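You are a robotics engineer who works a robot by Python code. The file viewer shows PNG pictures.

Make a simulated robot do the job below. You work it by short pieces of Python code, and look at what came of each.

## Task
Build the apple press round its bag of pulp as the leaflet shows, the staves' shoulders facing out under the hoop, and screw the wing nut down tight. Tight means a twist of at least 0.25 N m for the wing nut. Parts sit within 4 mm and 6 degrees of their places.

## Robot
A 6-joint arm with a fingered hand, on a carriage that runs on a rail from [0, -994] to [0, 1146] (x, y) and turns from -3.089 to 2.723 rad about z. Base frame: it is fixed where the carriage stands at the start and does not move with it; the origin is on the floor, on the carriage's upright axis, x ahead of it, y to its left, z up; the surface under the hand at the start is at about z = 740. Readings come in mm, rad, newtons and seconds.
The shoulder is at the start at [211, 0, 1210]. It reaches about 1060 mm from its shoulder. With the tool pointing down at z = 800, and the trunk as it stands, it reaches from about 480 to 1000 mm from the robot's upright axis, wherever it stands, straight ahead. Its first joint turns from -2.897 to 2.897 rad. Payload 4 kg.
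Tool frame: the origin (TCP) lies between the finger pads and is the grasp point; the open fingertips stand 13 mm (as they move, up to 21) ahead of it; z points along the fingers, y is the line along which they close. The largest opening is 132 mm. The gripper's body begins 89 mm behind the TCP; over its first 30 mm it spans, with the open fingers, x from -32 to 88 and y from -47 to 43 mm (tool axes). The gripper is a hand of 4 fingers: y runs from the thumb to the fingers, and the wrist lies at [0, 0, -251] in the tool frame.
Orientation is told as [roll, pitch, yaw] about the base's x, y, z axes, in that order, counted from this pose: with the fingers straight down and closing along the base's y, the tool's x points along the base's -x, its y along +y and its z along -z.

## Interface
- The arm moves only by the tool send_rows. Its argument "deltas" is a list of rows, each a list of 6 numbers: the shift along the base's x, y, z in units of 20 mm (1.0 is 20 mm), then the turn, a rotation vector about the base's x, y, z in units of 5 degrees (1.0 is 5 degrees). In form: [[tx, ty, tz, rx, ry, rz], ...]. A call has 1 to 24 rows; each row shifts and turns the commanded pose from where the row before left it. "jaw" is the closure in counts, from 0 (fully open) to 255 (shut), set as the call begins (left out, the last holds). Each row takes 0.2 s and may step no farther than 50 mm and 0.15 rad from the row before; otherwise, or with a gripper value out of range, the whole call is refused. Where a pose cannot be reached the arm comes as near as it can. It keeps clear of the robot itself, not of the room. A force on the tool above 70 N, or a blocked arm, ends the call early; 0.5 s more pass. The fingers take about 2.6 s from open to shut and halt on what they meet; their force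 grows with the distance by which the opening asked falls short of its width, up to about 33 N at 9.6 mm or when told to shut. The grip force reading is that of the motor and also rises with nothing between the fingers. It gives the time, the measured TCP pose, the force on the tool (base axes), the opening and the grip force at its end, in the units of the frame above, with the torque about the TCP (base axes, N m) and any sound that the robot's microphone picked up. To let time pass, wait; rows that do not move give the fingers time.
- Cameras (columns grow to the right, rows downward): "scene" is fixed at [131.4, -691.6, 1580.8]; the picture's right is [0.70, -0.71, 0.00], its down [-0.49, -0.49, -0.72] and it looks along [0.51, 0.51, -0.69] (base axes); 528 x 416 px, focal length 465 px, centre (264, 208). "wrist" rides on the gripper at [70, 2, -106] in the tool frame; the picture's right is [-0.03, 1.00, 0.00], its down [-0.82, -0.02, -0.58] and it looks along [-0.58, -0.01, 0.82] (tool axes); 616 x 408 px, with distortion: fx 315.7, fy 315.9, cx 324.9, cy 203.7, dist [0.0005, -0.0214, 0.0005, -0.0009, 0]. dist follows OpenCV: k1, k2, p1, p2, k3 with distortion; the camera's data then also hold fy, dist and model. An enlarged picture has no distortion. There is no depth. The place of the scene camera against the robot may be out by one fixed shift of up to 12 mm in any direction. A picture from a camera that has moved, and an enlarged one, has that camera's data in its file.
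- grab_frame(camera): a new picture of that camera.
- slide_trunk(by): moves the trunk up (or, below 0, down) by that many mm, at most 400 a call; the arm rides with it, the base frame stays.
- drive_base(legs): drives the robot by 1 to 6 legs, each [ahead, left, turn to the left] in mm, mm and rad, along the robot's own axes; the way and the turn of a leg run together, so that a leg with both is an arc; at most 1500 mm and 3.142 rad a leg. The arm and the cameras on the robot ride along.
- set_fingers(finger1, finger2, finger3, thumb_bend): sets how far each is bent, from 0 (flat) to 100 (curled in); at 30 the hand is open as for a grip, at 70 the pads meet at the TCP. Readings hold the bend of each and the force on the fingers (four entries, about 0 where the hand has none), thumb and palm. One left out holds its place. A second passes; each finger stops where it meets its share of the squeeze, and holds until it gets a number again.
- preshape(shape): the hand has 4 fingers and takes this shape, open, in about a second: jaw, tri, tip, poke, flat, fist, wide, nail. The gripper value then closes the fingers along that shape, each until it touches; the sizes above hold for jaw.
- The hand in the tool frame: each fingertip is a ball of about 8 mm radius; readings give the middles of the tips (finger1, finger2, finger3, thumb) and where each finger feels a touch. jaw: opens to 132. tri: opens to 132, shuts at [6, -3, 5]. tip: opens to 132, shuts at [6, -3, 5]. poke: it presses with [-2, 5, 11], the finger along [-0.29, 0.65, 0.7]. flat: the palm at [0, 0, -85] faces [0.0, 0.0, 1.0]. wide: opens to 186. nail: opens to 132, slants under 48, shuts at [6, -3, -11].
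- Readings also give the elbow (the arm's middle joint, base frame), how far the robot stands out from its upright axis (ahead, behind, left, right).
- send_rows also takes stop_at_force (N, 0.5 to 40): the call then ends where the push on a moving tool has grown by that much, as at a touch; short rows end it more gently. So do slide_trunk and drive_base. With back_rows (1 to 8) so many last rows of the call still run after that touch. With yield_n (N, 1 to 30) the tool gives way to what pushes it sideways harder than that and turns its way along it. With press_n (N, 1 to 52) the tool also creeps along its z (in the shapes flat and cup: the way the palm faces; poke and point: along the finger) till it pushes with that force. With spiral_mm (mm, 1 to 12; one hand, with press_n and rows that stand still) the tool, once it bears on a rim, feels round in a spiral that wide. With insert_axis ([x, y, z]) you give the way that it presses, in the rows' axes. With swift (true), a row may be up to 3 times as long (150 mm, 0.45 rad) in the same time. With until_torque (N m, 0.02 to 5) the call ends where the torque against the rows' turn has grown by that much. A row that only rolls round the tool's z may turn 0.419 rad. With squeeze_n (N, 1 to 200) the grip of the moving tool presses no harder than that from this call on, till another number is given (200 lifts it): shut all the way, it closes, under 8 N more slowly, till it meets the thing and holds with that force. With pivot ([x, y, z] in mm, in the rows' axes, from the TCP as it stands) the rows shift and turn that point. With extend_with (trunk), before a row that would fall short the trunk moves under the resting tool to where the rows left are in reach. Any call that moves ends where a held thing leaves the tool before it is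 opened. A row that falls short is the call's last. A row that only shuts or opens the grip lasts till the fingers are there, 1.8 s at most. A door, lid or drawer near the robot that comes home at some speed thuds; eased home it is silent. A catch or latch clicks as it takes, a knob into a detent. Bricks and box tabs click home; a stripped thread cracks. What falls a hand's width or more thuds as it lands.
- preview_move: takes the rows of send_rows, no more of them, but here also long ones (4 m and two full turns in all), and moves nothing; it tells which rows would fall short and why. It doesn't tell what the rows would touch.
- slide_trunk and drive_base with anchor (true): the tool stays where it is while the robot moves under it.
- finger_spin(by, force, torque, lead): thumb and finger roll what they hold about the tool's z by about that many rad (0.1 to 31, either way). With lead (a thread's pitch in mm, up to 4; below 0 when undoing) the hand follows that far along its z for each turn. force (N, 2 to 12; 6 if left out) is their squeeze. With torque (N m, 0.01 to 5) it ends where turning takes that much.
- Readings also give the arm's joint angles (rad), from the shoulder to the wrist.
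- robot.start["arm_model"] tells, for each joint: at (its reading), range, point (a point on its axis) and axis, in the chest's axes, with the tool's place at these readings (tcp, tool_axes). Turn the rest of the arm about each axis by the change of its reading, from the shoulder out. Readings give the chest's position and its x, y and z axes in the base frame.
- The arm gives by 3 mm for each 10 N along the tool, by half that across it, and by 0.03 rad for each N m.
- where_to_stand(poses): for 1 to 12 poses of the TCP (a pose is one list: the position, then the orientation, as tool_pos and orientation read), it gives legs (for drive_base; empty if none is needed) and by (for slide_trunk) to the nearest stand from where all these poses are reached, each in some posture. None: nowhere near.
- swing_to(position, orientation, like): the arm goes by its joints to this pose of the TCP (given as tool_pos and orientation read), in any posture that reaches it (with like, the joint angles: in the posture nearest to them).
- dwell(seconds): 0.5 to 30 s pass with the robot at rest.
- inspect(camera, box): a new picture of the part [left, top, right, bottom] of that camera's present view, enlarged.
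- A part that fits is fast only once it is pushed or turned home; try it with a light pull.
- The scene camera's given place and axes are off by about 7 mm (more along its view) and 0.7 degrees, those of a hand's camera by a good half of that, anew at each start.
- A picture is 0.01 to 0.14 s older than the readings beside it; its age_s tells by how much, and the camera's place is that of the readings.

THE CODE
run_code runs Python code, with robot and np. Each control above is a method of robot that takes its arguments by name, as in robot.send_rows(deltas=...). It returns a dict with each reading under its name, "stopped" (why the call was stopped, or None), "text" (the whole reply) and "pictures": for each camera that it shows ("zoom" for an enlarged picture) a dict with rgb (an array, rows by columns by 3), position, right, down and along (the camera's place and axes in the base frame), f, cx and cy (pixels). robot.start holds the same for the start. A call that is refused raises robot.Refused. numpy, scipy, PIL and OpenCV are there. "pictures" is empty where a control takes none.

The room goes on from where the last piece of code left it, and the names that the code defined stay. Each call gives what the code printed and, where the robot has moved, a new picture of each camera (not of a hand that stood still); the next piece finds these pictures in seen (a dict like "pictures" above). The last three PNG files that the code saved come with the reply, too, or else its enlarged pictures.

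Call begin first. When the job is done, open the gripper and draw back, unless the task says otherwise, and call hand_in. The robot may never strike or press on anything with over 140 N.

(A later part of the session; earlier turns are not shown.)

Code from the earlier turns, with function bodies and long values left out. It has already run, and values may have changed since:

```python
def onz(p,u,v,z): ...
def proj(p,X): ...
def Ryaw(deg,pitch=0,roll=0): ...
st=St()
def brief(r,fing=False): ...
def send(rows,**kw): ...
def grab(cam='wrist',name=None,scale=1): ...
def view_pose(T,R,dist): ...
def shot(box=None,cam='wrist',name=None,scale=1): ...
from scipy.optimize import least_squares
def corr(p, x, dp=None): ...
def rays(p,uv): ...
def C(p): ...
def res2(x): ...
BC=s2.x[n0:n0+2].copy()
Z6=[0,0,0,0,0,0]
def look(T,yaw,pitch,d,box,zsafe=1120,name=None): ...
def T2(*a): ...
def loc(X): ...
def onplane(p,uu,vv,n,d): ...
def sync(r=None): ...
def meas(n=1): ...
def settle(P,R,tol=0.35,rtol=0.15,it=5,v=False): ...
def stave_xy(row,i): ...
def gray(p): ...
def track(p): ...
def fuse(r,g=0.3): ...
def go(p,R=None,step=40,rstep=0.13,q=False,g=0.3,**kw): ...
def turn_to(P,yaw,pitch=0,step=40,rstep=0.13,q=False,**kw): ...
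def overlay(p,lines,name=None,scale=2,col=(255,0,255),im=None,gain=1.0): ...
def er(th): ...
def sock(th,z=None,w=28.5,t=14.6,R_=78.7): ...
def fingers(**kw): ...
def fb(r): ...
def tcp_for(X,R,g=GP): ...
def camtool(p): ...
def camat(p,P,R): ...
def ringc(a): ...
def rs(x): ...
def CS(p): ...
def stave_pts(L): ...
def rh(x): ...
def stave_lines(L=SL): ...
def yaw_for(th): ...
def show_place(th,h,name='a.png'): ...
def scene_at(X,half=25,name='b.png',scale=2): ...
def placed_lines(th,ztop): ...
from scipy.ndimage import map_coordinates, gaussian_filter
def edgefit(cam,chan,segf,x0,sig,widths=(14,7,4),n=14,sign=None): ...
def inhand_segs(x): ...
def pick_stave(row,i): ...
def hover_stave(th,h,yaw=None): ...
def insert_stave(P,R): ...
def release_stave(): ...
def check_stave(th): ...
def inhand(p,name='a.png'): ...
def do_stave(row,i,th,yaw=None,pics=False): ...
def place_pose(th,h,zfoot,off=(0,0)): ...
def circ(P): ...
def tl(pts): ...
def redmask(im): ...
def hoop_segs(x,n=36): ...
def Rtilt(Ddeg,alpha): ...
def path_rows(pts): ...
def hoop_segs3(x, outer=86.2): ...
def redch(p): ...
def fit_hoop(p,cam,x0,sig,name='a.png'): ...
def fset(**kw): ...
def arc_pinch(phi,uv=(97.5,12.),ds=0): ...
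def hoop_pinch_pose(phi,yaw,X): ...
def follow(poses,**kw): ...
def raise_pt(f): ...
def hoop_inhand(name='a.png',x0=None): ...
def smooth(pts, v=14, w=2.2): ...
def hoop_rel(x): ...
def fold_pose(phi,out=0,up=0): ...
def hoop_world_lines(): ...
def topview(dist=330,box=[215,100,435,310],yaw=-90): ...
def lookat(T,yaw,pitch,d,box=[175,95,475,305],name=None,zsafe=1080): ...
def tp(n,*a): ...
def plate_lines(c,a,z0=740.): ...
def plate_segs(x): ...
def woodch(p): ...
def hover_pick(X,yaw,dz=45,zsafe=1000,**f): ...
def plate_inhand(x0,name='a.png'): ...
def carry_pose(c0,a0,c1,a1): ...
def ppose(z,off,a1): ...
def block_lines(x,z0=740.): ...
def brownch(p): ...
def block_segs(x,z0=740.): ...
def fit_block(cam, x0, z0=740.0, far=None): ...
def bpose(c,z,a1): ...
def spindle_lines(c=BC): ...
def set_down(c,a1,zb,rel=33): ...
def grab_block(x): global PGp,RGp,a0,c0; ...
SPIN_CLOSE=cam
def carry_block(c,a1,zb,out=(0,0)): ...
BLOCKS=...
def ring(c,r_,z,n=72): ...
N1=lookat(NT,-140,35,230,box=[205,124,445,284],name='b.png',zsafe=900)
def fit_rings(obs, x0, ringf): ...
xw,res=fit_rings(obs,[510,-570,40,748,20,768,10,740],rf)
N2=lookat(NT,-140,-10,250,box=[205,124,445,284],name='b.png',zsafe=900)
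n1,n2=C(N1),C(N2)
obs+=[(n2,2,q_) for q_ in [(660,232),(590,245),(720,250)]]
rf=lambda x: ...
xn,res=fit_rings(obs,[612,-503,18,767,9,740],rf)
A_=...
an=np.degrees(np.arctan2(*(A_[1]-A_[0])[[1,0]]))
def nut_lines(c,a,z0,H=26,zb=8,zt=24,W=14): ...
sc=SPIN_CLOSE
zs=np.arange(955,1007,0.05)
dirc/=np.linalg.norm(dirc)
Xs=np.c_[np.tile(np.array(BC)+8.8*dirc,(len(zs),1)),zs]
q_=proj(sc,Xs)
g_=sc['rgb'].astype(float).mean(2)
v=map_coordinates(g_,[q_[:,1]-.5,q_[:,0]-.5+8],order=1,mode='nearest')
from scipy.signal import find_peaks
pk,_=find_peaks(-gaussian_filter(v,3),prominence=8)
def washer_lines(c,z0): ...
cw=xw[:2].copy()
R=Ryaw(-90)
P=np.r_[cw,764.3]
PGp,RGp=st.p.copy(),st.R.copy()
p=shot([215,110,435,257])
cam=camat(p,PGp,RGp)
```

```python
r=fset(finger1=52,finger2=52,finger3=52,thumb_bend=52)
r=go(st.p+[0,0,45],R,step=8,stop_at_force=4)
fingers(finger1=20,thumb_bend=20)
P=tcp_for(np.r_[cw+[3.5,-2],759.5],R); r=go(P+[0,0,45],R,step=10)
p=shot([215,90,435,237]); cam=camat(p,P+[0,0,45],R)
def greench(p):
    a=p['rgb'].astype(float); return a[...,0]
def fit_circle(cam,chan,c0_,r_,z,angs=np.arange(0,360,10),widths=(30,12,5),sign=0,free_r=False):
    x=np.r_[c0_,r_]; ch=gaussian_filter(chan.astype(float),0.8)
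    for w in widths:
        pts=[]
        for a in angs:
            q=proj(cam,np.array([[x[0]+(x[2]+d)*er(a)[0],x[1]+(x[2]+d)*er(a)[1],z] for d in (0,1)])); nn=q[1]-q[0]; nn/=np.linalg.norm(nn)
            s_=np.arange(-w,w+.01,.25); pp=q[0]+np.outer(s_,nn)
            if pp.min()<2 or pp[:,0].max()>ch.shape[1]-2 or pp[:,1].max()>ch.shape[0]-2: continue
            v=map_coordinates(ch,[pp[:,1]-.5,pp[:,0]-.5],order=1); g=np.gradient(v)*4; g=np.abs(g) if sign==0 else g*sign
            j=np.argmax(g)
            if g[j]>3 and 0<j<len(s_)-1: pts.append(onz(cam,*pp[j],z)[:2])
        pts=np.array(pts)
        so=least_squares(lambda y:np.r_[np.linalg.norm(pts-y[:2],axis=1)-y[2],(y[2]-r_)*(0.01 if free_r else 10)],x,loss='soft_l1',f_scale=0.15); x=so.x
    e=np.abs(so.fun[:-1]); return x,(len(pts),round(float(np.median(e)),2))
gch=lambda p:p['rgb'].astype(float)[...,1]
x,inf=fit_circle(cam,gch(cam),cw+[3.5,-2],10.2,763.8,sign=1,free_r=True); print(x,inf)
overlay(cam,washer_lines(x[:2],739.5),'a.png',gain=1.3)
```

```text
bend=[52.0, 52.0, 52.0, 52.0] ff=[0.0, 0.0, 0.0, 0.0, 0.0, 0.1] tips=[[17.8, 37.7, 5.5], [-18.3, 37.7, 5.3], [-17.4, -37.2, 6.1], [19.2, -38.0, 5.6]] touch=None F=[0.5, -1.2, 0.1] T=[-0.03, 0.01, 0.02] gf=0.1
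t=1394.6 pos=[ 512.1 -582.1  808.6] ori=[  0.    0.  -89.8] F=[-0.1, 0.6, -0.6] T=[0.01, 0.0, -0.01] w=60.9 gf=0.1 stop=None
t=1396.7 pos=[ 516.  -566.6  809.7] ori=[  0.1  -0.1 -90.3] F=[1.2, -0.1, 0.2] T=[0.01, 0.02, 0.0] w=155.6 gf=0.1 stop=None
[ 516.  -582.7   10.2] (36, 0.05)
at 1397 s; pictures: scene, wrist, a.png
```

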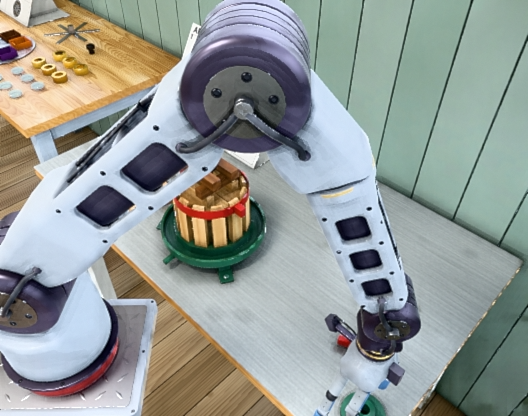

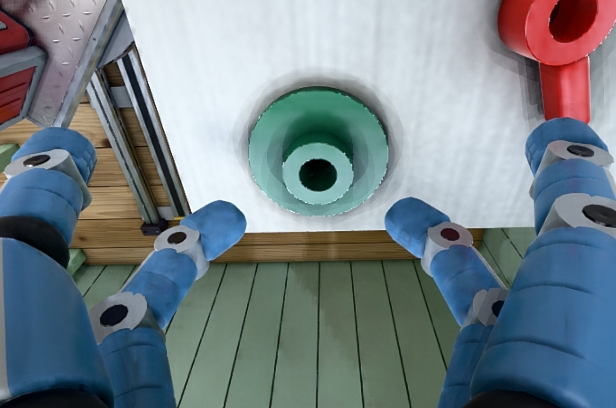

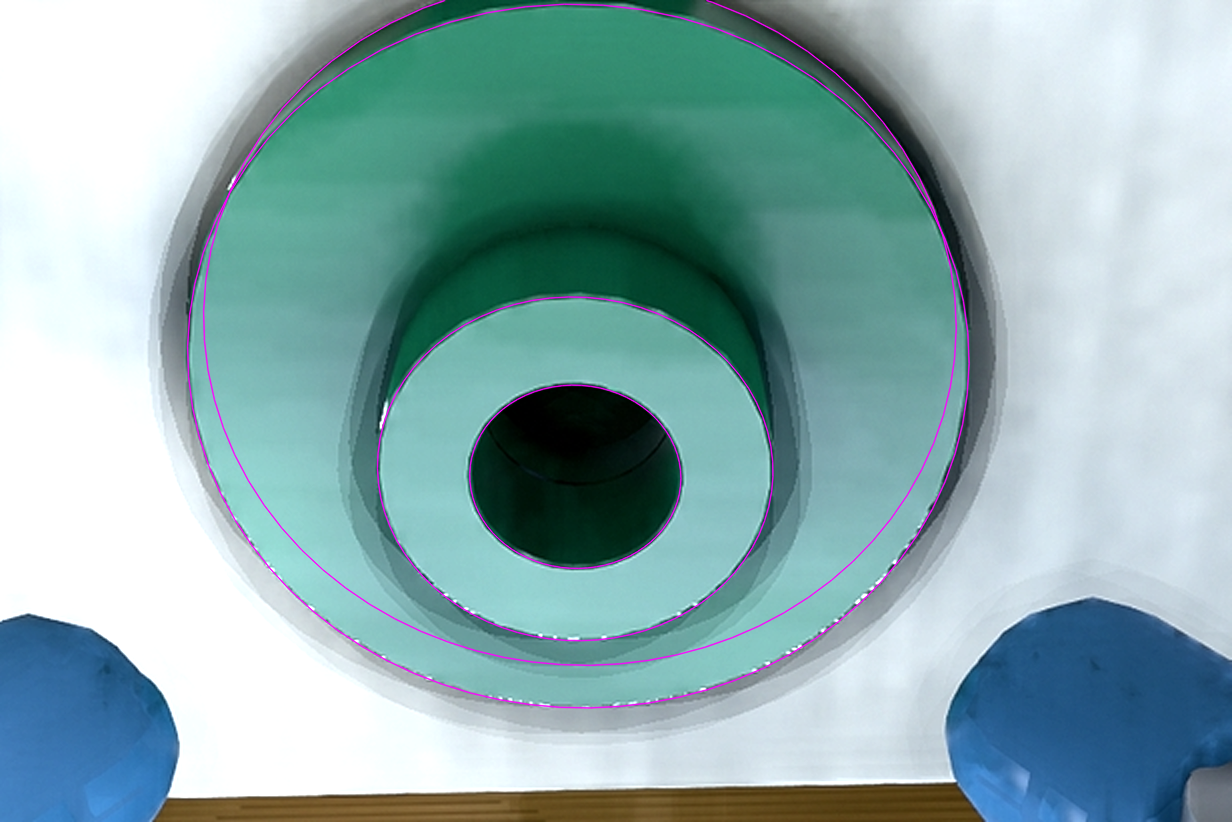

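```python
cw=x[:2].copy()
P=tcp_for(np.r_[cw,759.8],R)
r=go(P+[0,0,8],R,step=8,stop_at_force=3); r=go(P,R,step=2,stop_at_force=2.5)
fingers(finger2=57,finger3=57)
r=fset(finger2=72,finger3=72)
PGp,RGp=st.p.copy(),st.R.copy()
r=go(st.p+[0,0,10],step=3,g=0); r=robot.dwell(seconds=1.0); fb(r); print(r['mean force'])
p=shot([215,130,435,277]); cam=camat(p,PGp,RGp)
x,inf=fit_circle(cam,gch(cam),cw,10.2,763.8,sign=1,free_r=True); print(x,inf)
overlay(cam,washer_lines(x[:2],739.5),'a.png',gain=1.3)
```

```text
t=1399.1 pos=[ 514.5 -564.7  772.1] ori=[  0.    0.  -90.3] F=[0.6, -0.2, 0.0] T=[0.04, 0.03, 0.01] w=153.6 gf=0.1 stop=None
t=1400.6 pos=[ 517.7 -564.5  764.5] ori=[  0.1   0.1 -89.7] F=[1.0, 0.1, 0.8] T=[0.02, 0.02, -0.02] w=153.6 gf=0.0 stop=None
   bend=[20.0, 60.0, 59.0, 27.0] ff=[0.1, 6.9, 6.9, 0.0, 0.0, 0.0] tips=[[17.6, 84.6, -0.9], [-17.2, 23.9, 8.5], [-17.7, -25.3, 6.9], [18.7, -86.8, 0.1]] touch=[None, [-18.0, 18.2, 8.2], [-20.0, -18.5, 7.0], None] F=[-0.7, 0.0, 2.4] T=[-0.06, -0.02, -0.04] gf=7.3
t=1404.2 pos=[ 516.9 -563.7  774.3] ori=[  0.1   0.1 -89.9] F=[-0.5, -0.7, -3.4] T=[0.09, -0.02, -0.01] w=156.0 gf=5.3 stop=None
   bend=[20.0, 59.0, 59.0, 26.0] ff=[0.0, 6.0, 6.0, 0.1, 0.1, 0.0] tips=[[17.6, 84.6, -0.9], [-17.2, 23.9, 8.5], [-18.5, -24.2, 8.2], [18.7, -86.8, 0.1]] touch=[None, [-18.4, 19.4, 7.6], [-19.2, -19.2, 7.5], None] F=[-0.7, -0.1, -4.1] T=[0.05, 0.0, -0.03] gf=5.9
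[-0.17, -0.28, -3.56]
[ 516.5 -581.1    9.8] (36, 0.07)
at 1406 s; pictures: scene, wrist, a.png
```

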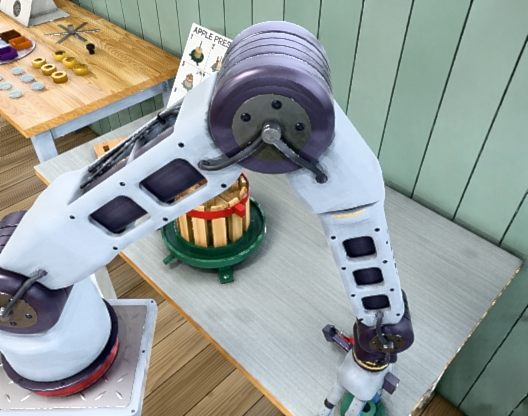

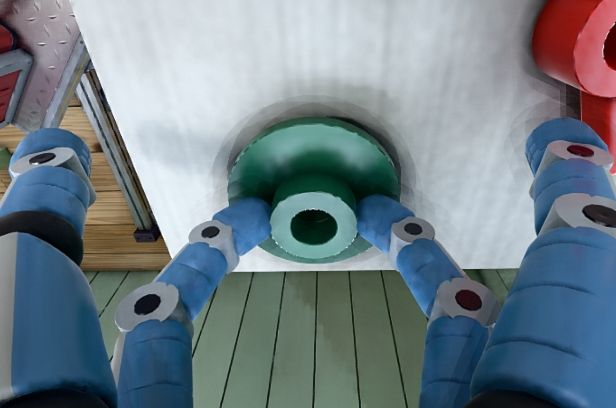

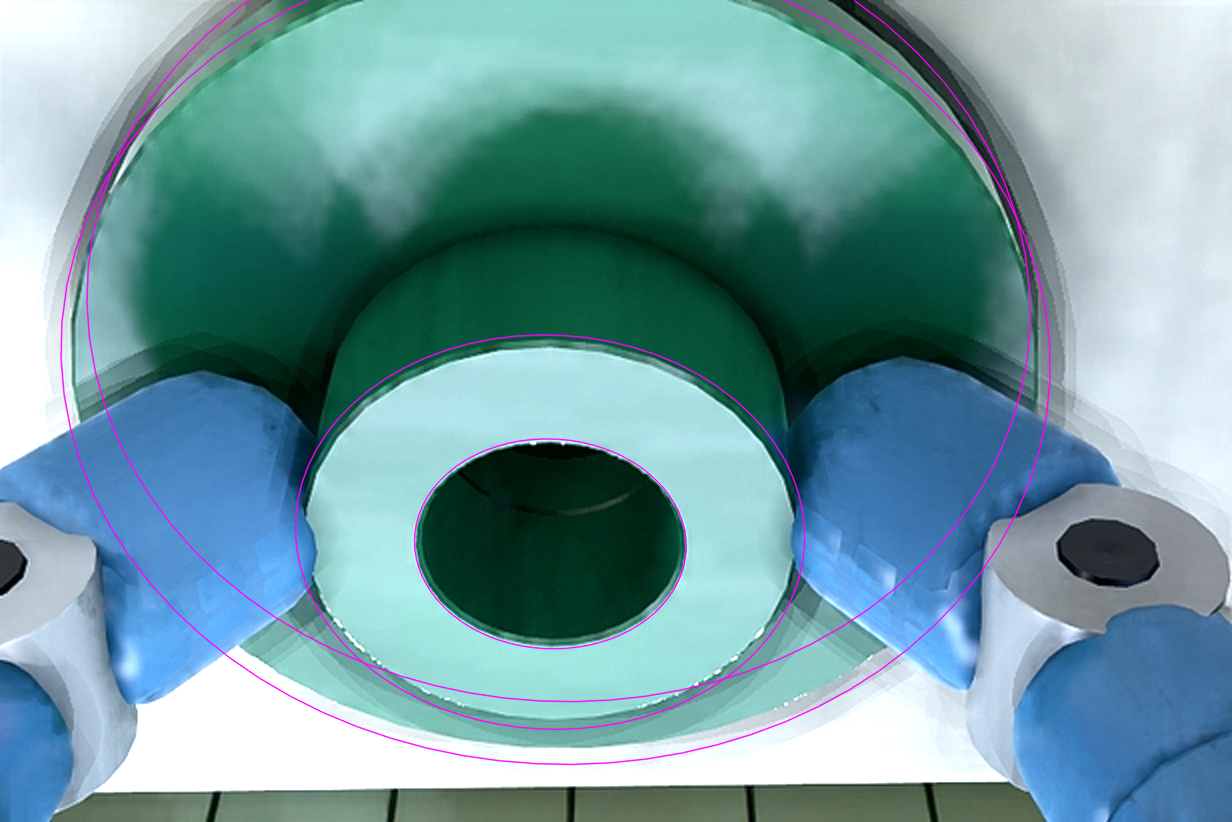

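```python
r=go(PGp+[0,0,3],step=2,g=0); r=robot.dwell(seconds=0.6); fb(r); print(r['mean force'])
r=go(PGp+[0,0,1.5],step=2,g=0); r=robot.dwell(seconds=0.6); fb(r); print(r['mean force'])
r=fset(finger2=54,finger3=54)
p=shot([215,130,435,277]); cam=camat(p,st.p,st.R)
x,inf=fit_circle(cam,gch(cam),cw,10.2,763.8,sign=1,free_r=True); print(x,inf)
overlay(cam,washer_lines(x[:2],739.5),'a.png',gain=1.3)
```

```text
t=1406.6 pos=[ 517.6 -564.4  768.4] ori=[ -0.1   0.1 -89.8] F=[0.3, -0.6, -3.6] T=[0.06, -0.02, 0.0] w=156.0 gf=5.8 stop=None
   bend=[20.0, 59.0, 59.0, 26.0] ff=[0.1, 6.0, 6.0, 0.0, 0.1, 0.1] tips=[[17.6, 84.6, -0.9], [-17.2, 23.9, 8.5], [-18.5, -24.2, 8.2], [18.7, -86.8, 0.1]] touch=[None, [-16.9, 18.9, 8.3], [-18.9, -18.7, 8.3], None] F=[-0.2, -1.0, -3.5] T=[0.01, 0.0, 0.0] gf=6.2
[-0.15, 0.05, -3.56]
t=1407.5 pos=[ 516.8 -564.   767.7] ori=[  0.    0.2 -90. ] F=[-1.3, 0.9, 0.5] T=[0.03, 0.01, 0.01] w=156.0 gf=6.4 stop=None
   bend=[20.0, 59.0, 59.0, 27.0] ff=[0.0, 6.3, 6.3, 0.0, 0.0, 0.0] tips=[[17.6, 84.6, -0.9], [-17.2, 23.9, 8.5], [-18.5, -24.2, 8.2], [18.7, -86.8, 0.1]] touch=[None, [-16.8, 18.4, 7.5], [-18.6, -18.8, 7.5], None] F=[0.2, 0.3, -0.1] T=[0.01, 0.03, -0.01] gf=6.1
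[-0.45, 0.79, -0.49]
   bend=[20.0, 54.0, 54.0, 31.0] ff=[0.0, 0.1, 0.0, 0.1, 0.0, 0.1] tips=[[17.6, 84.6, -0.9], [-17.8, 34.6, 6.2], [-17.8, -34.9, 6.6], [18.9, -85.0, 0.4]] touch=None F=[-0.2, 0.1, -0.4] T=[-0.04, 0.0, 0.02] gf=0.0
[ 516.3 -583.5   10.2] (36, 0.04)
at 1410 s; pictures: scene, wrist, a.png
```

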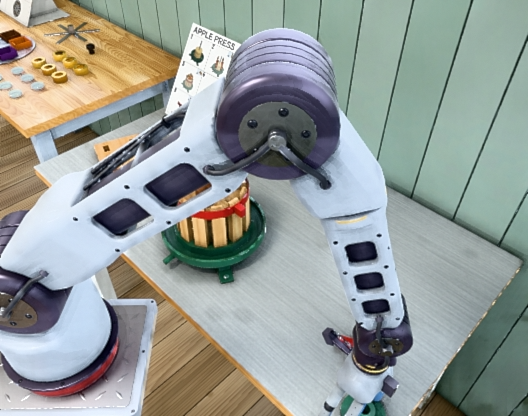

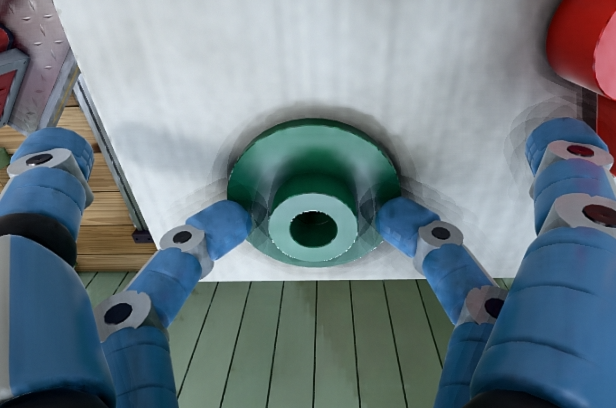

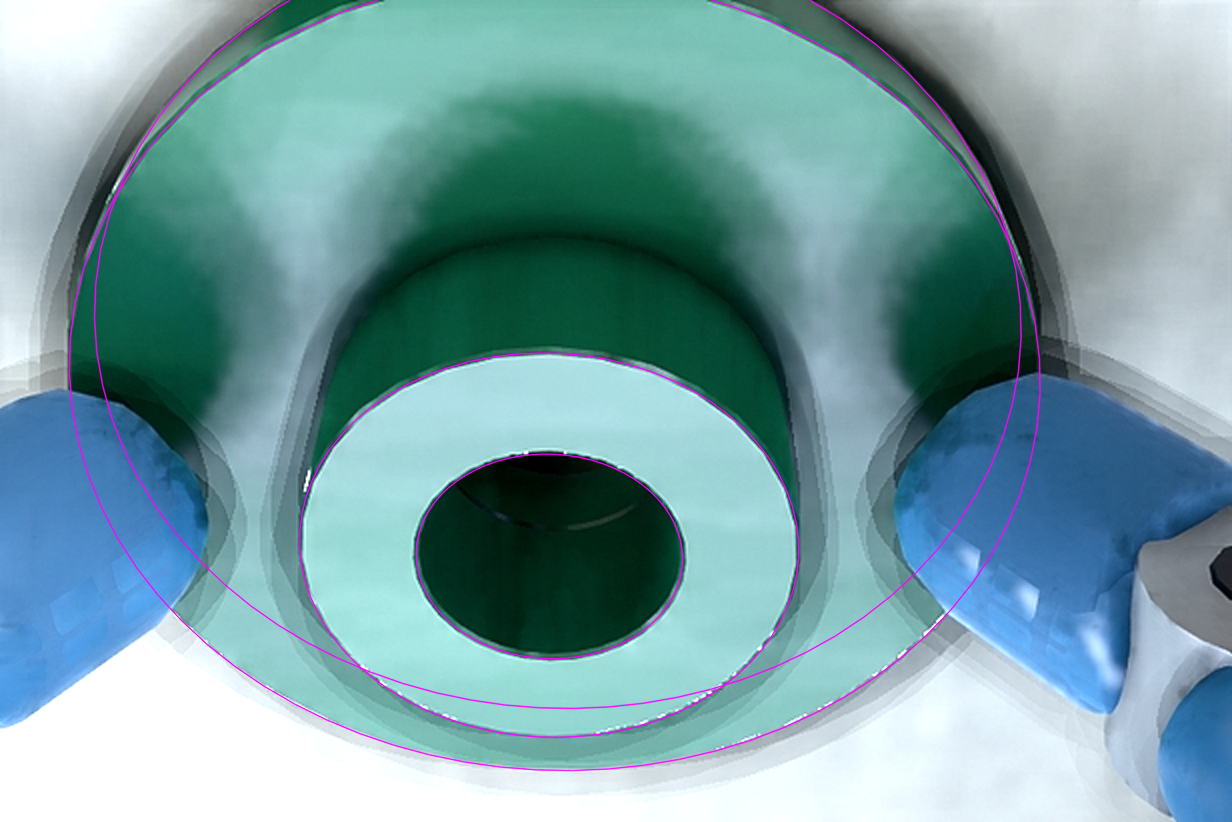

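```python
cw=x[:2].copy()
P=tcp_for(np.r_[cw,760.8],R)
r=go(P+[0,0,6],R,step=3)
r=send([Z6]*8,jaw=150,squeeze_n=24); brief(r); fb(r)
r=go(P,R,step=2,stop_at_force=2.5)
r=send([Z6]*3,jaw=255,squeeze_n=24); r=robot.dwell(seconds=1.0); brief(r); fb(r)
PGp,RGp=st.p.copy(),st.R.copy()
p=shot([215,130,435,277]); cam=camat(p,PGp,RGp)
x,inf=fit_circle(cam,gch(cam),cw,10.2,763.8,sign=1,free_r=True); print(x,inf)
overlay(cam,washer_lines(x[:2],739.5),'a.png',gain=1.3)
```

```text
t=1411.0 pos=[ 516.3 -564.4  770.3] ori=[  0.1   0.  -89.8] F=[-0.8, 0.2, 0.2] T=[0.01, -0.02, 0.01] w=155.1 gf=0.0 stop=None
t=1414.0 pos=[ 516.4 -564.3  770.1] ori=[ -0.1   0.  -89.8] F=[-0.5, 0.2, -0.1] T=[-0.01, 0.01, 0.01] w=54.8 gf=0.0 stop=None
   bend=[54.0, 53.0, 53.0, 53.0] ff=[0.0, 0.0, 0.0, 0.1, 0.1, 0.0] tips=[[17.1, 35.6, 4.4], [-17.4, 34.7, 5.0], [-17.7, -35.3, 5.6], [19.3, -34.7, 4.9]] touch=None F=[-0.5, 0.2, -0.1] T=[-0.01, 0.01, 0.01] gf=0.0
t=1415.1 pos=[ 517.1 -565.1  764.9] ori=[  0.1   0.  -90.4] F=[-0.5, -0.6, -0.3] T=[-0.01, 0.02, -0.01] w=54.8 gf=0.0 stop=None
t=1421.7 pos=[ 517.6 -565.6  763.9] ori=[  0.1   0.1 -90.4] F=[0.3, -0.1, -1.7] T=[0.06, 0.0, -0.06] w=11.2 gf=24.0 stop=None
   bend=[72.0, 61.0, 61.0, 71.0] ff=[0.0, 20.3, 20.3, 0.0, 0.1, 0.0] tips=[[18.1, 3.8, 4.5], [-18.0, 23.6, 4.7], [-17.2, -23.0, 5.8], [18.1, -5.6, 3.5]] touch=[None, [-17.6, 19.2, 5.7], [-19.1, -18.0, 4.9], None] F=[0.3, -0.1, -1.7] T=[0.06, 0.0, -0.06] gf=24.0
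[ 517.  -583.6   10.3] (36, 0.03)
at 1423 s; pictures: scene, wrist, a.png
```

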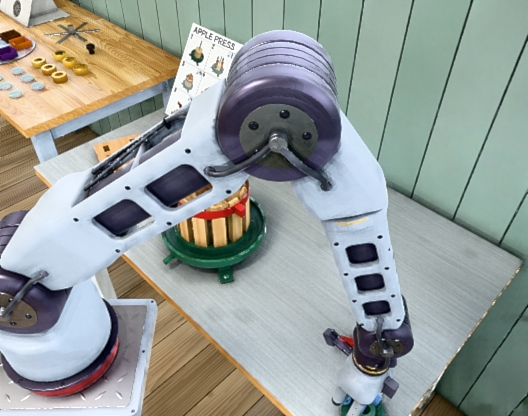

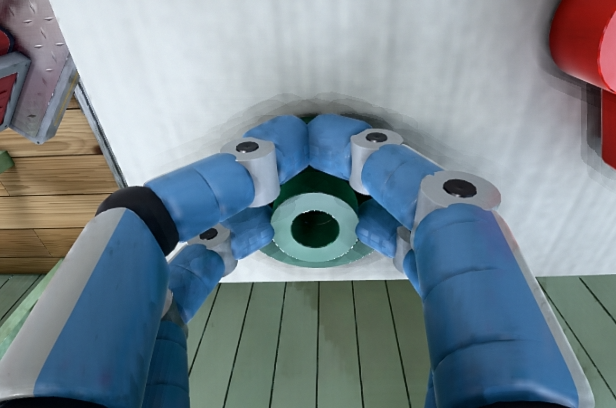

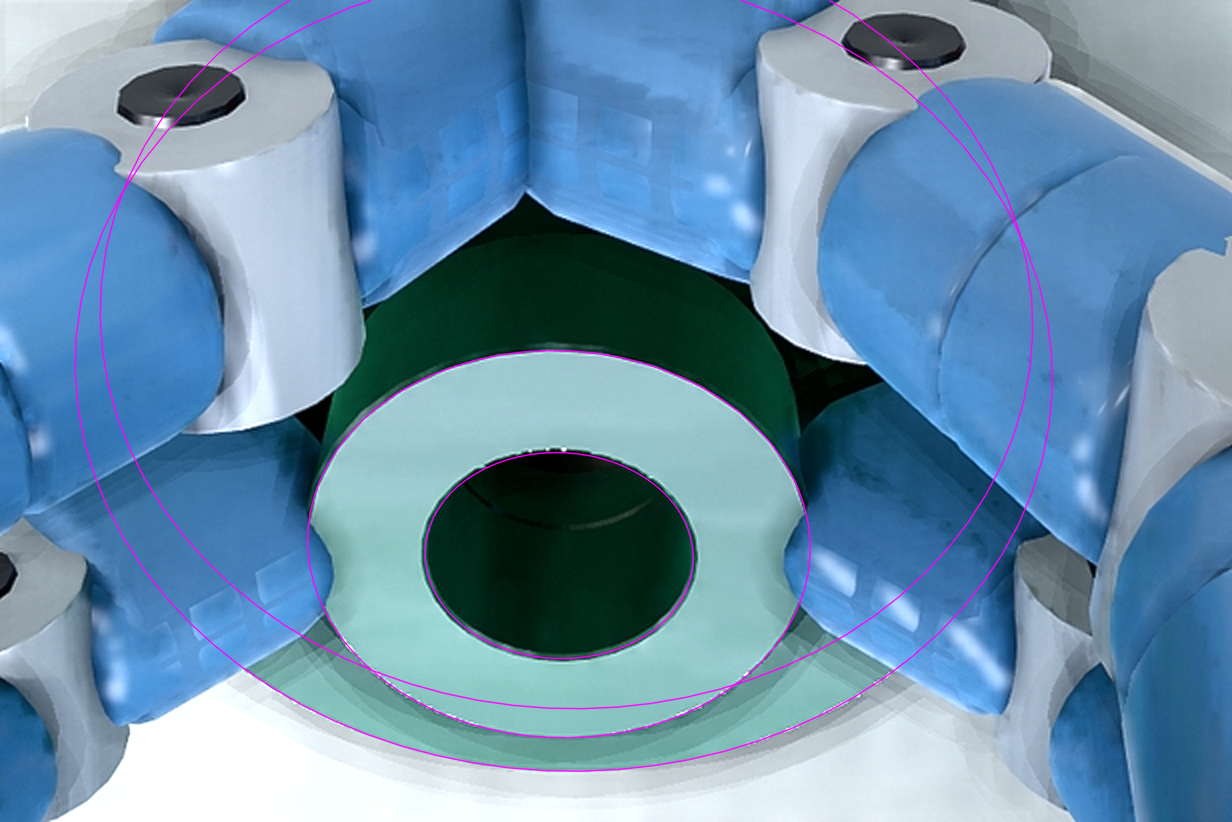

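```python
r=go(st.p+[0,0,8],step=3,g=0)
for k in range(2):
    r=robot.dwell(seconds=2.0); fb(r); print(r['mean force'],r['tool_pos'])
    p=shot([215,130,435,277]); cam=camat(p,PGp,RGp)
    x,inf=fit_circle(cam,gch(cam),cw,10.2,763.8,sign=1,free_r=True); print(np.round(x,2),inf)
overlay(cam,washer_lines(x[:2],739.5),'a.png',gain=1.3)
```

```text
t=1425.7 pos=[ 516.7 -566.   771. ] ori=[ -0.1   0.2 -90.4] F=[0.4, 0.3, -2.6] T=[0.06, 0.0, 0.01] w=11.2 gf=23.6 stop=None
   bend=[72.0, 61.0, 61.0, 71.0] ff=[0.0, 20.2, 20.1, 0.0, 0.1, 0.0] tips=[[18.1, 3.8, 4.5], [-18.0, 23.6, 4.7], [-17.2, -23.0, 5.8], [18.1, -5.6, 3.5]] touch=[None, [-18.0, 19.2, 4.6], [-19.1, -17.5, 5.2], None] F=[-0.4, -0.4, -3.6] T=[0.06, -0.01, -0.03] gf=23.9
[-0.01, 0.01, -3.62] [516.7, -566.0, 771.2]
[ 517.  -583.5   10.3] (36, 0.02)
   bend=[72.0, 61.0, 61.0, 71.0] ff=[0.0, 20.2, 20.2, 0.1, 0.0, 0.0] tips=[[18.1, 3.8, 4.5], [-18.0, 23.6, 4.7], [-17.2, -23.0, 5.8], [18.1, -5.6, 3.5]] touch=[None, [-18.5, 19.5, 5.6], [-18.1, -18.2, 4.7], None] F=[0.1, 0.3, -3.5] T=[0.04, 0.03, -0.02] gf=24.5
[0.01, 0.05, -3.52] [516.7, -566.0, 771.2]
[ 517.  -583.5   10.3] (36, 0.04)
at 1432 s; pictures: scene, wrist, a.png
```

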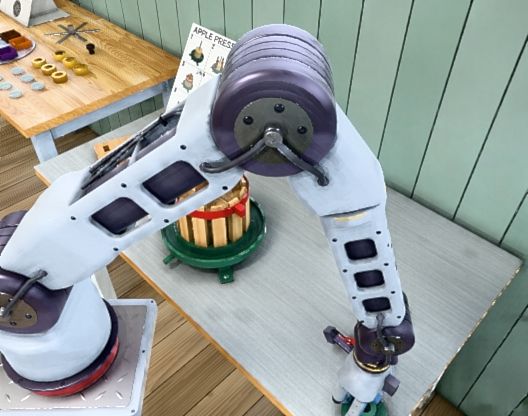

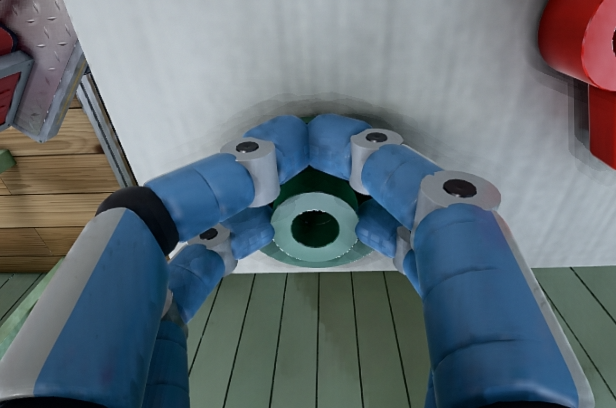

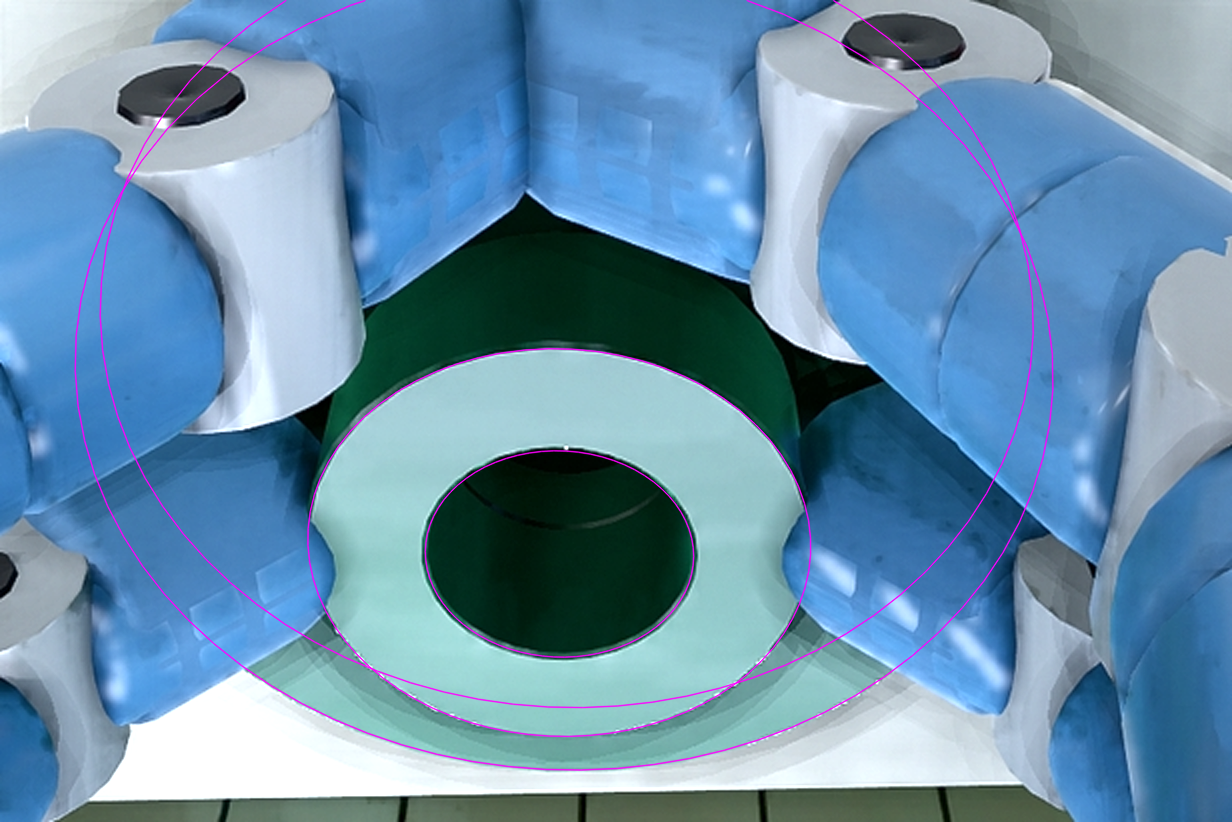

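```python
c0=np.array([x[0],x[1],739.5]); a0=0
go(st.p+[0,0,60],step=12,q=True)
go([570,-420,900],step=20,q=True)
go([600,-260,1065],step=22,q=True)
P,R=bpose(np.array(BC)+[0,-62],1025,0); go(P,R,step=15)
r=robot.dwell(seconds=0.6); fb(r)
p=shot([235,20,415,140]); cam=camat(p,P,R)
xs,inf=fit_circle(cam,gch(cam),BC,6.5,1007.3,sign=0,widths=(20,8,4),free_r=True); print(np.round(xs,2),inf,BC)
overlay(cam,[ring(xs[:2],xs[2],1007.3),ring(BC,8.8,1004.5)],'a.png')
```

```text
t=1443.0 pos=[ 615.5 -108.7 1050.1] ori=[  0.   -0.1 -90.4] F=[0.3, -0.3, -4.0] T=[0.05, -0.02, 0.01] w=11.2 gf=23.6 stop=None
   bend=[72.0, 61.0, 61.0, 71.0] ff=[0.0, 20.2, 20.3, 0.1, 0.0, 0.1] tips=[[18.1, 3.8, 4.5], [-18.0, 23.6, 4.7], [-17.2, -23.0, 5.8], [18.1, -5.6, 3.5]] touch=[None, [-18.2, 19.2, 5.8], [-18.8, -17.6, 5.4], None] F=[-1.4, -0.3, -4.2] T=[0.05, 0.0, -0.02] gf=24.2
[616.  -64.3   7.5] (18, 0.23) [617.1 -63.8]
at 1445 s; pictures: scene, wrist, a.png
```

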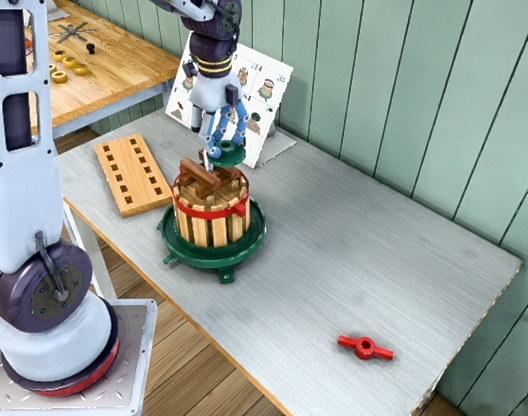

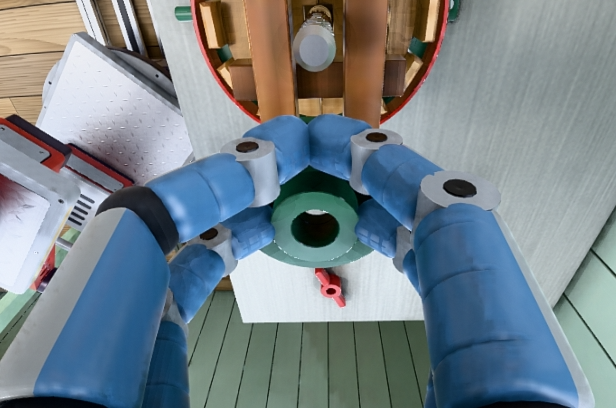

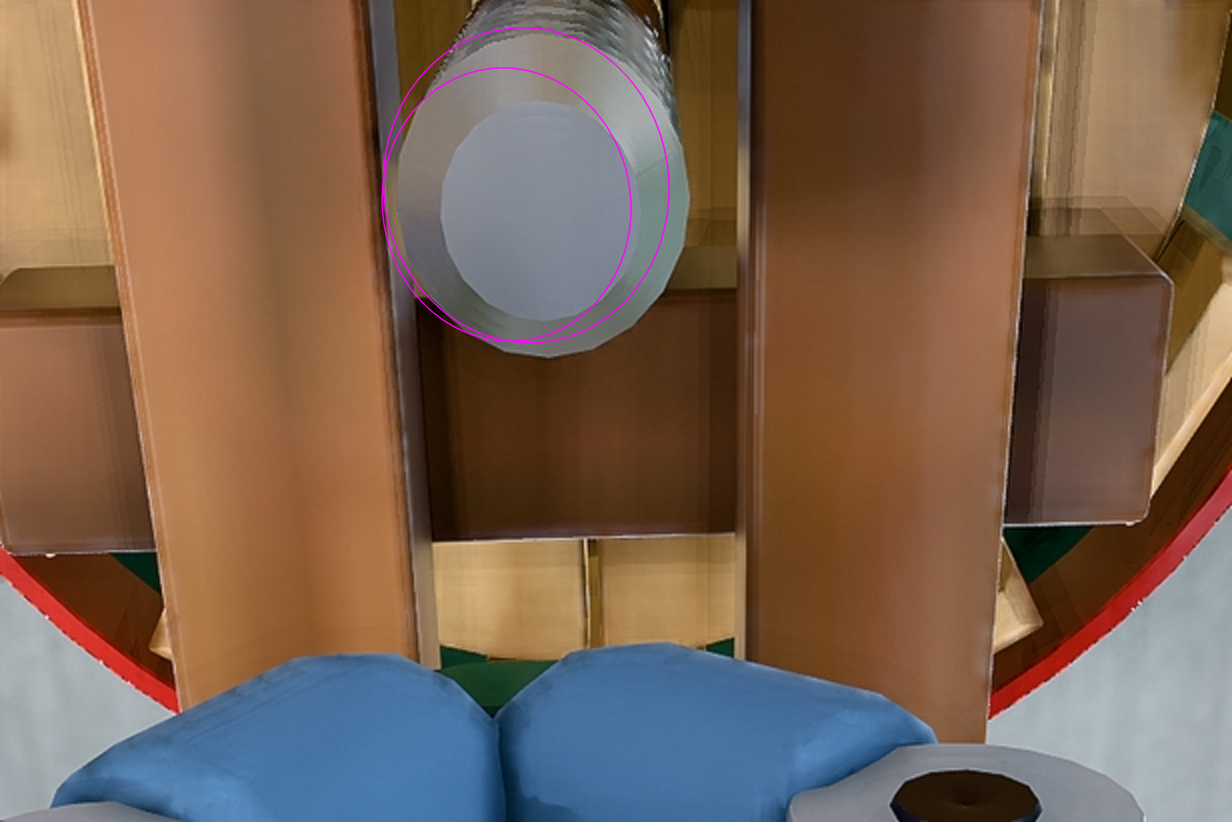

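```python
s1=onz(cam,541/2,210/2,1007.3); s2=onz(cam,543.5/2,196/2,1004.5); print(s1,s2, np.linalg.norm(onz(cam,441/2,210/2,1007.3)-onz(cam,641/2,210/2,1007.3))/2, np.linalg.norm(onz(cam,397/2,196/2,1004.5)-onz(cam,690/2,196/2,1004.5))/2)
SP=((s1+s2)/2)[:2]
P,R=bpose(SP,1025,0); go(P,R,step=10,g=0)
for z in [1012,1007,1003,999,995]:
    P,R=bpose(SP,z,0); r=go(P,R,step=2.5,stop_at_force=3,g=0,q=True); s=r['stopped']
    r=robot.dwell(seconds=0.6); print(z,r['tool_pos'],r['mean force'],r['wrist_torque'],bool(s))
    if s: break
p=shot([215,130,435,277],name='a.png',scale=2)
```

```text
[ 618.1  -64.4 1007.3] [ 618.2  -64.1 1004.5] 6.075203629727689 9.043291245684241
t=1448.5 pos=[ 617.5  -46.3 1049.1] ori=[  0.   -0.1 -90.4] F=[0.1, -1.0, -4.6] T=[0.04, -0.03, 0.03] w=11.2 gf=23.8 stop=None
1012 [617.6, -46.7, 1036.7] [0.06, -0.03, -3.58] [0.09, 0.03, 0.01] False
1007 [618.6, -45.6, 1032.0] [0.26, 0.05, -3.36] [0.06, 0.0, -0.02] False
1003 [618.6, -46.4, 1029.1] [0.17, -0.25, -3.6] [0.05, -0.01, 0.01] False
999 [618.1, -45.9, 1023.8] [0.02, 0.06, -3.51] [0.07, -0.03, 0.01] False
995 [617.0, -46.2, 1020.2] [0.25, -0.19, -3.23] [0.09, 0.01, 0.0] False
at 1459 s; pictures: scene, wrist, a.png
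```

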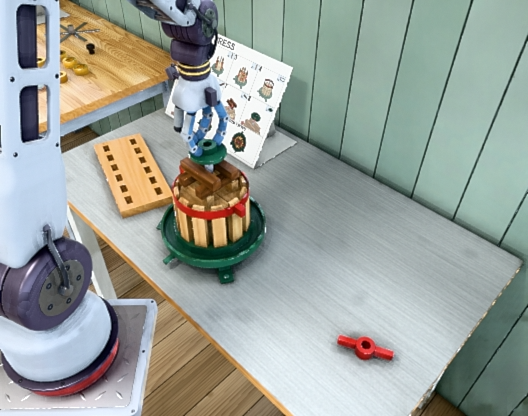

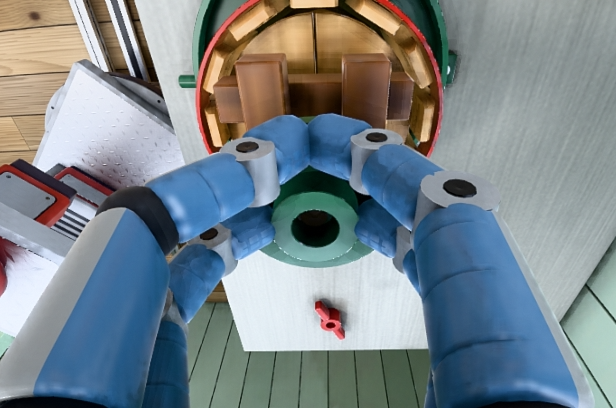

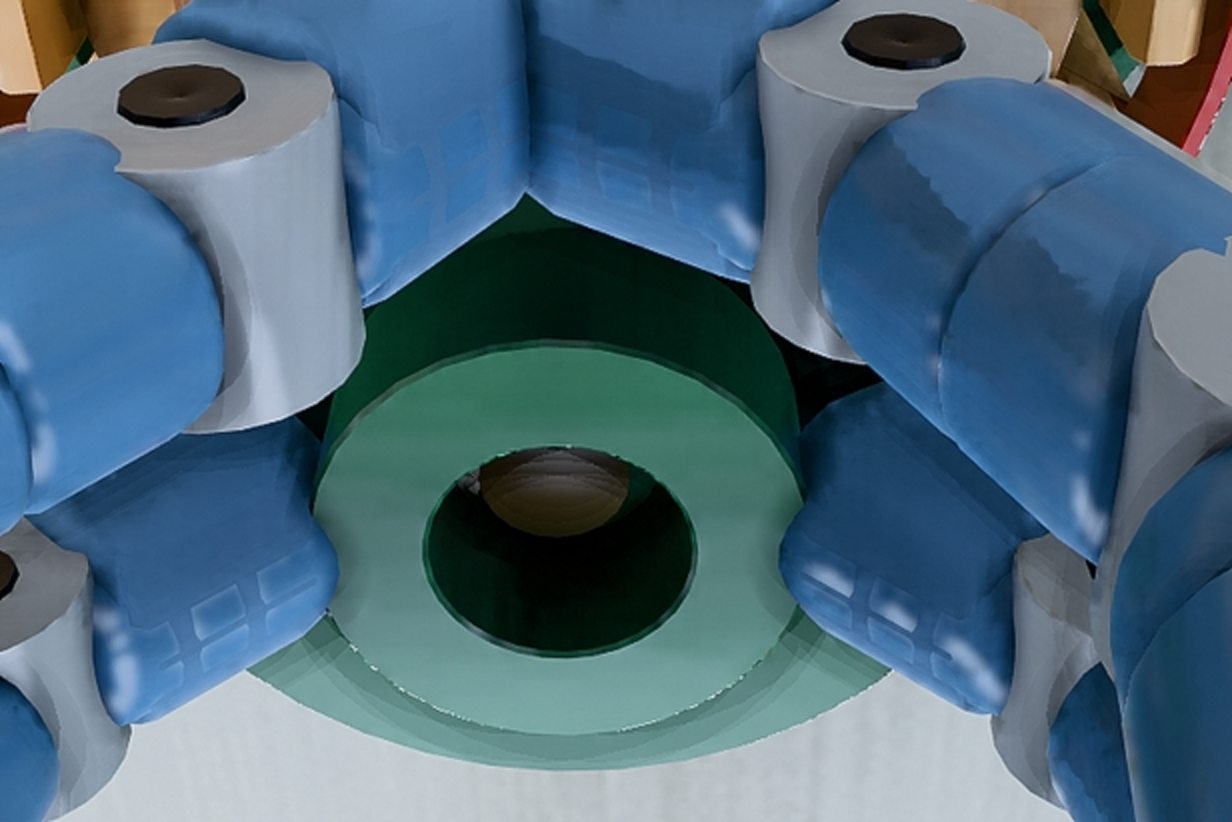

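```python
for z in [988,980,972,967,965,963.8,962.6,961.4,960.2]:
    P,R=bpose(SP,z,0); r=go(P,R,step=2.5,stop_at_force=3,g=0,q=True); s=r['stopped']
    r=robot.dwell(seconds=0.6); print(z,r['tool_pos'],r['mean force'],r['wrist_torque'],bool(s))
    if s or r['mean force'][2]>-0.5: break
p=shot([215,130,435,277],name='a.png',scale=2)
```

```text
988 [617.6, -46.0, 1013.4] [0.19, -0.03, -3.65] [0.08, -0.03, 0.0] False
980 [617.7, -46.2, 1004.7] [0.16, 0.27, -4.03] [0.08, -0.01, -0.01] False
972 [619.7, -46.5, 996.6] [0.04, -0.23, -3.86] [0.03, 0.0, 0.01] False
967 [618.3, -48.1, 991.6] [-0.3, 0.07, -3.65] [0.08, 0.02, 0.01] False
965 [619.5, -46.9, 989.6] [-0.03, -0.14, -0.81] [0.01, -0.01, 0.02] False
963.8 [619.5, -46.9, 989.2] [0.02, 0.06, 2.13] [-0.02, -0.01, 0.01] False
at 1472 s; pictures: scene, wrist, a.png
```

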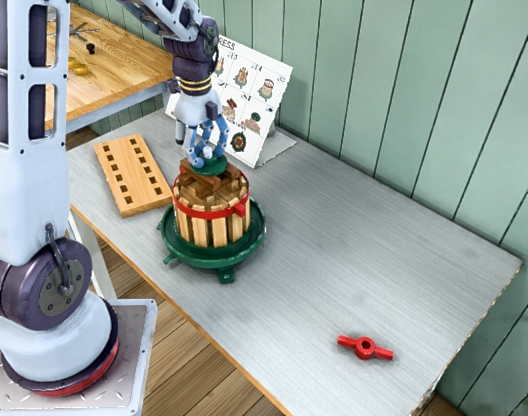

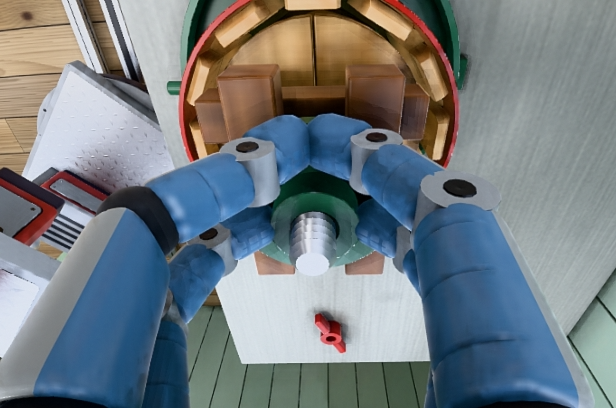

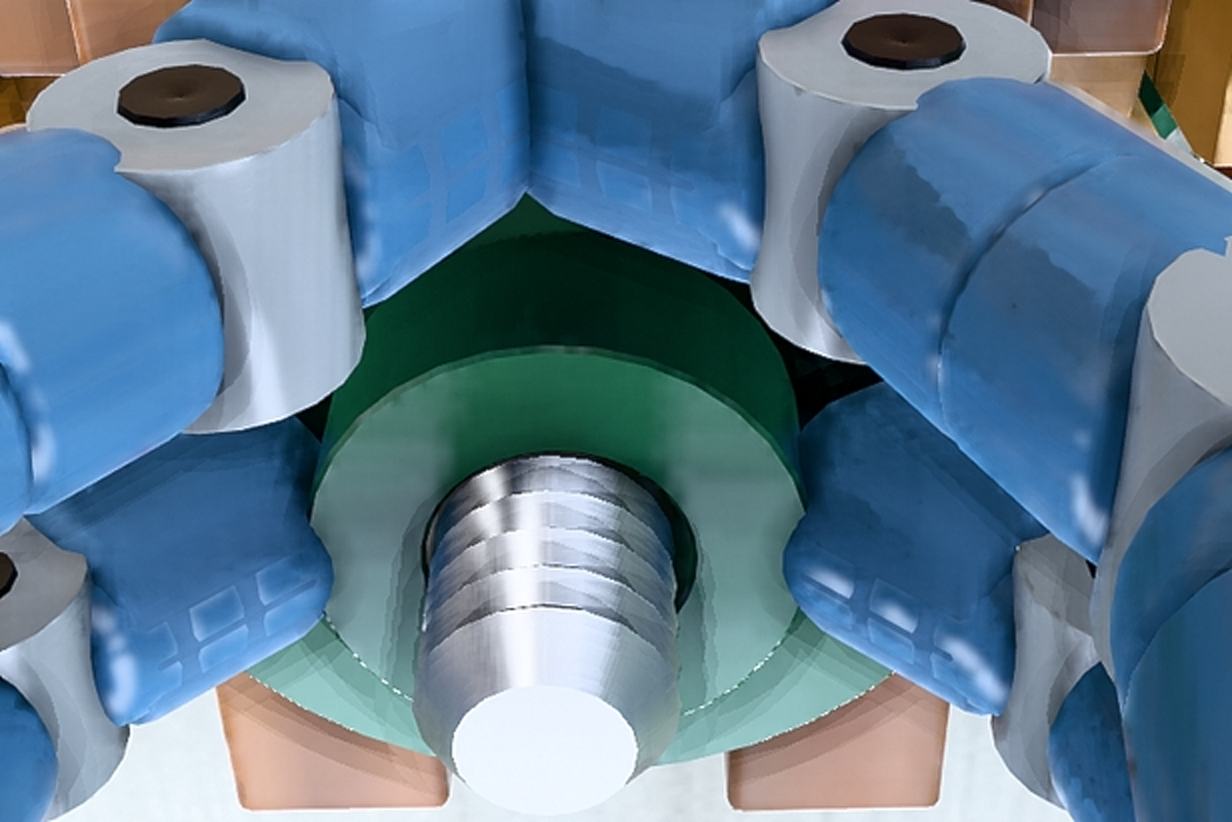

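```python
go(st.p+[0,0,0.6],step=1,g=0,q=True)
r=send([Z6]*8,jaw=150); brief(r); fb(r)
P=st.p.copy()
r=go(P+[0,0,25],step=5,stop_at_force=3,g=0); r=go(P+[0,0,90],step=15,stop_at_force=3,g=0)
fingers(finger1=14,thumb_bend=14,finger2=30,finger3=30)
p=topview(dist=300,box=[200,90,450,320],yaw=-90)
overlay(C(p),BLOCKS+[ring(BC,6.5,1007.3)]+washer_lines(BC,964.5)[:3],'a.png')
```

```text
t=1477.0 pos=[618.1 -46.4 989.8] ori=[  0.   -0.1 -90.4] F=[0.2, 0.4, -1.1] T=[-0.02, 0.0, 0.01] w=54.8 gf=0.0 stop=None
   bend=[54.0, 53.0, 53.0, 54.0] ff=[0.1, 0.0, 0.0, 0.0, 0.0, 0.0] tips=[[18.0, 34.6, 5.1], [-17.8, 36.4, 4.9], [-18.1, -36.1, 4.6], [19.1, -35.7, 5.2]] touch=None F=[0.2, 0.4, -1.1] T=[-0.02, 0.0, 0.01] gf=0.0
t=1478.4 pos=[ 617.7  -46.8 1015.2] ori=[  0.   -0.1 -90.4] F=[-0.4, 0.7, -0.1] T=[-0.02, 0.02, 0.02] w=54.8 gf=0.1 stop=None
t=1481.5 pos=[ 618.3  -47.1 1080.5] ori=[  0.   -0.1 -90.4] F=[-0.7, 0.1, 0.4] T=[0.01, -0.01, 0.01] w=54.8 gf=0.0 stop=None
at 1486 s; pictures: scene, wrist, a.png
```

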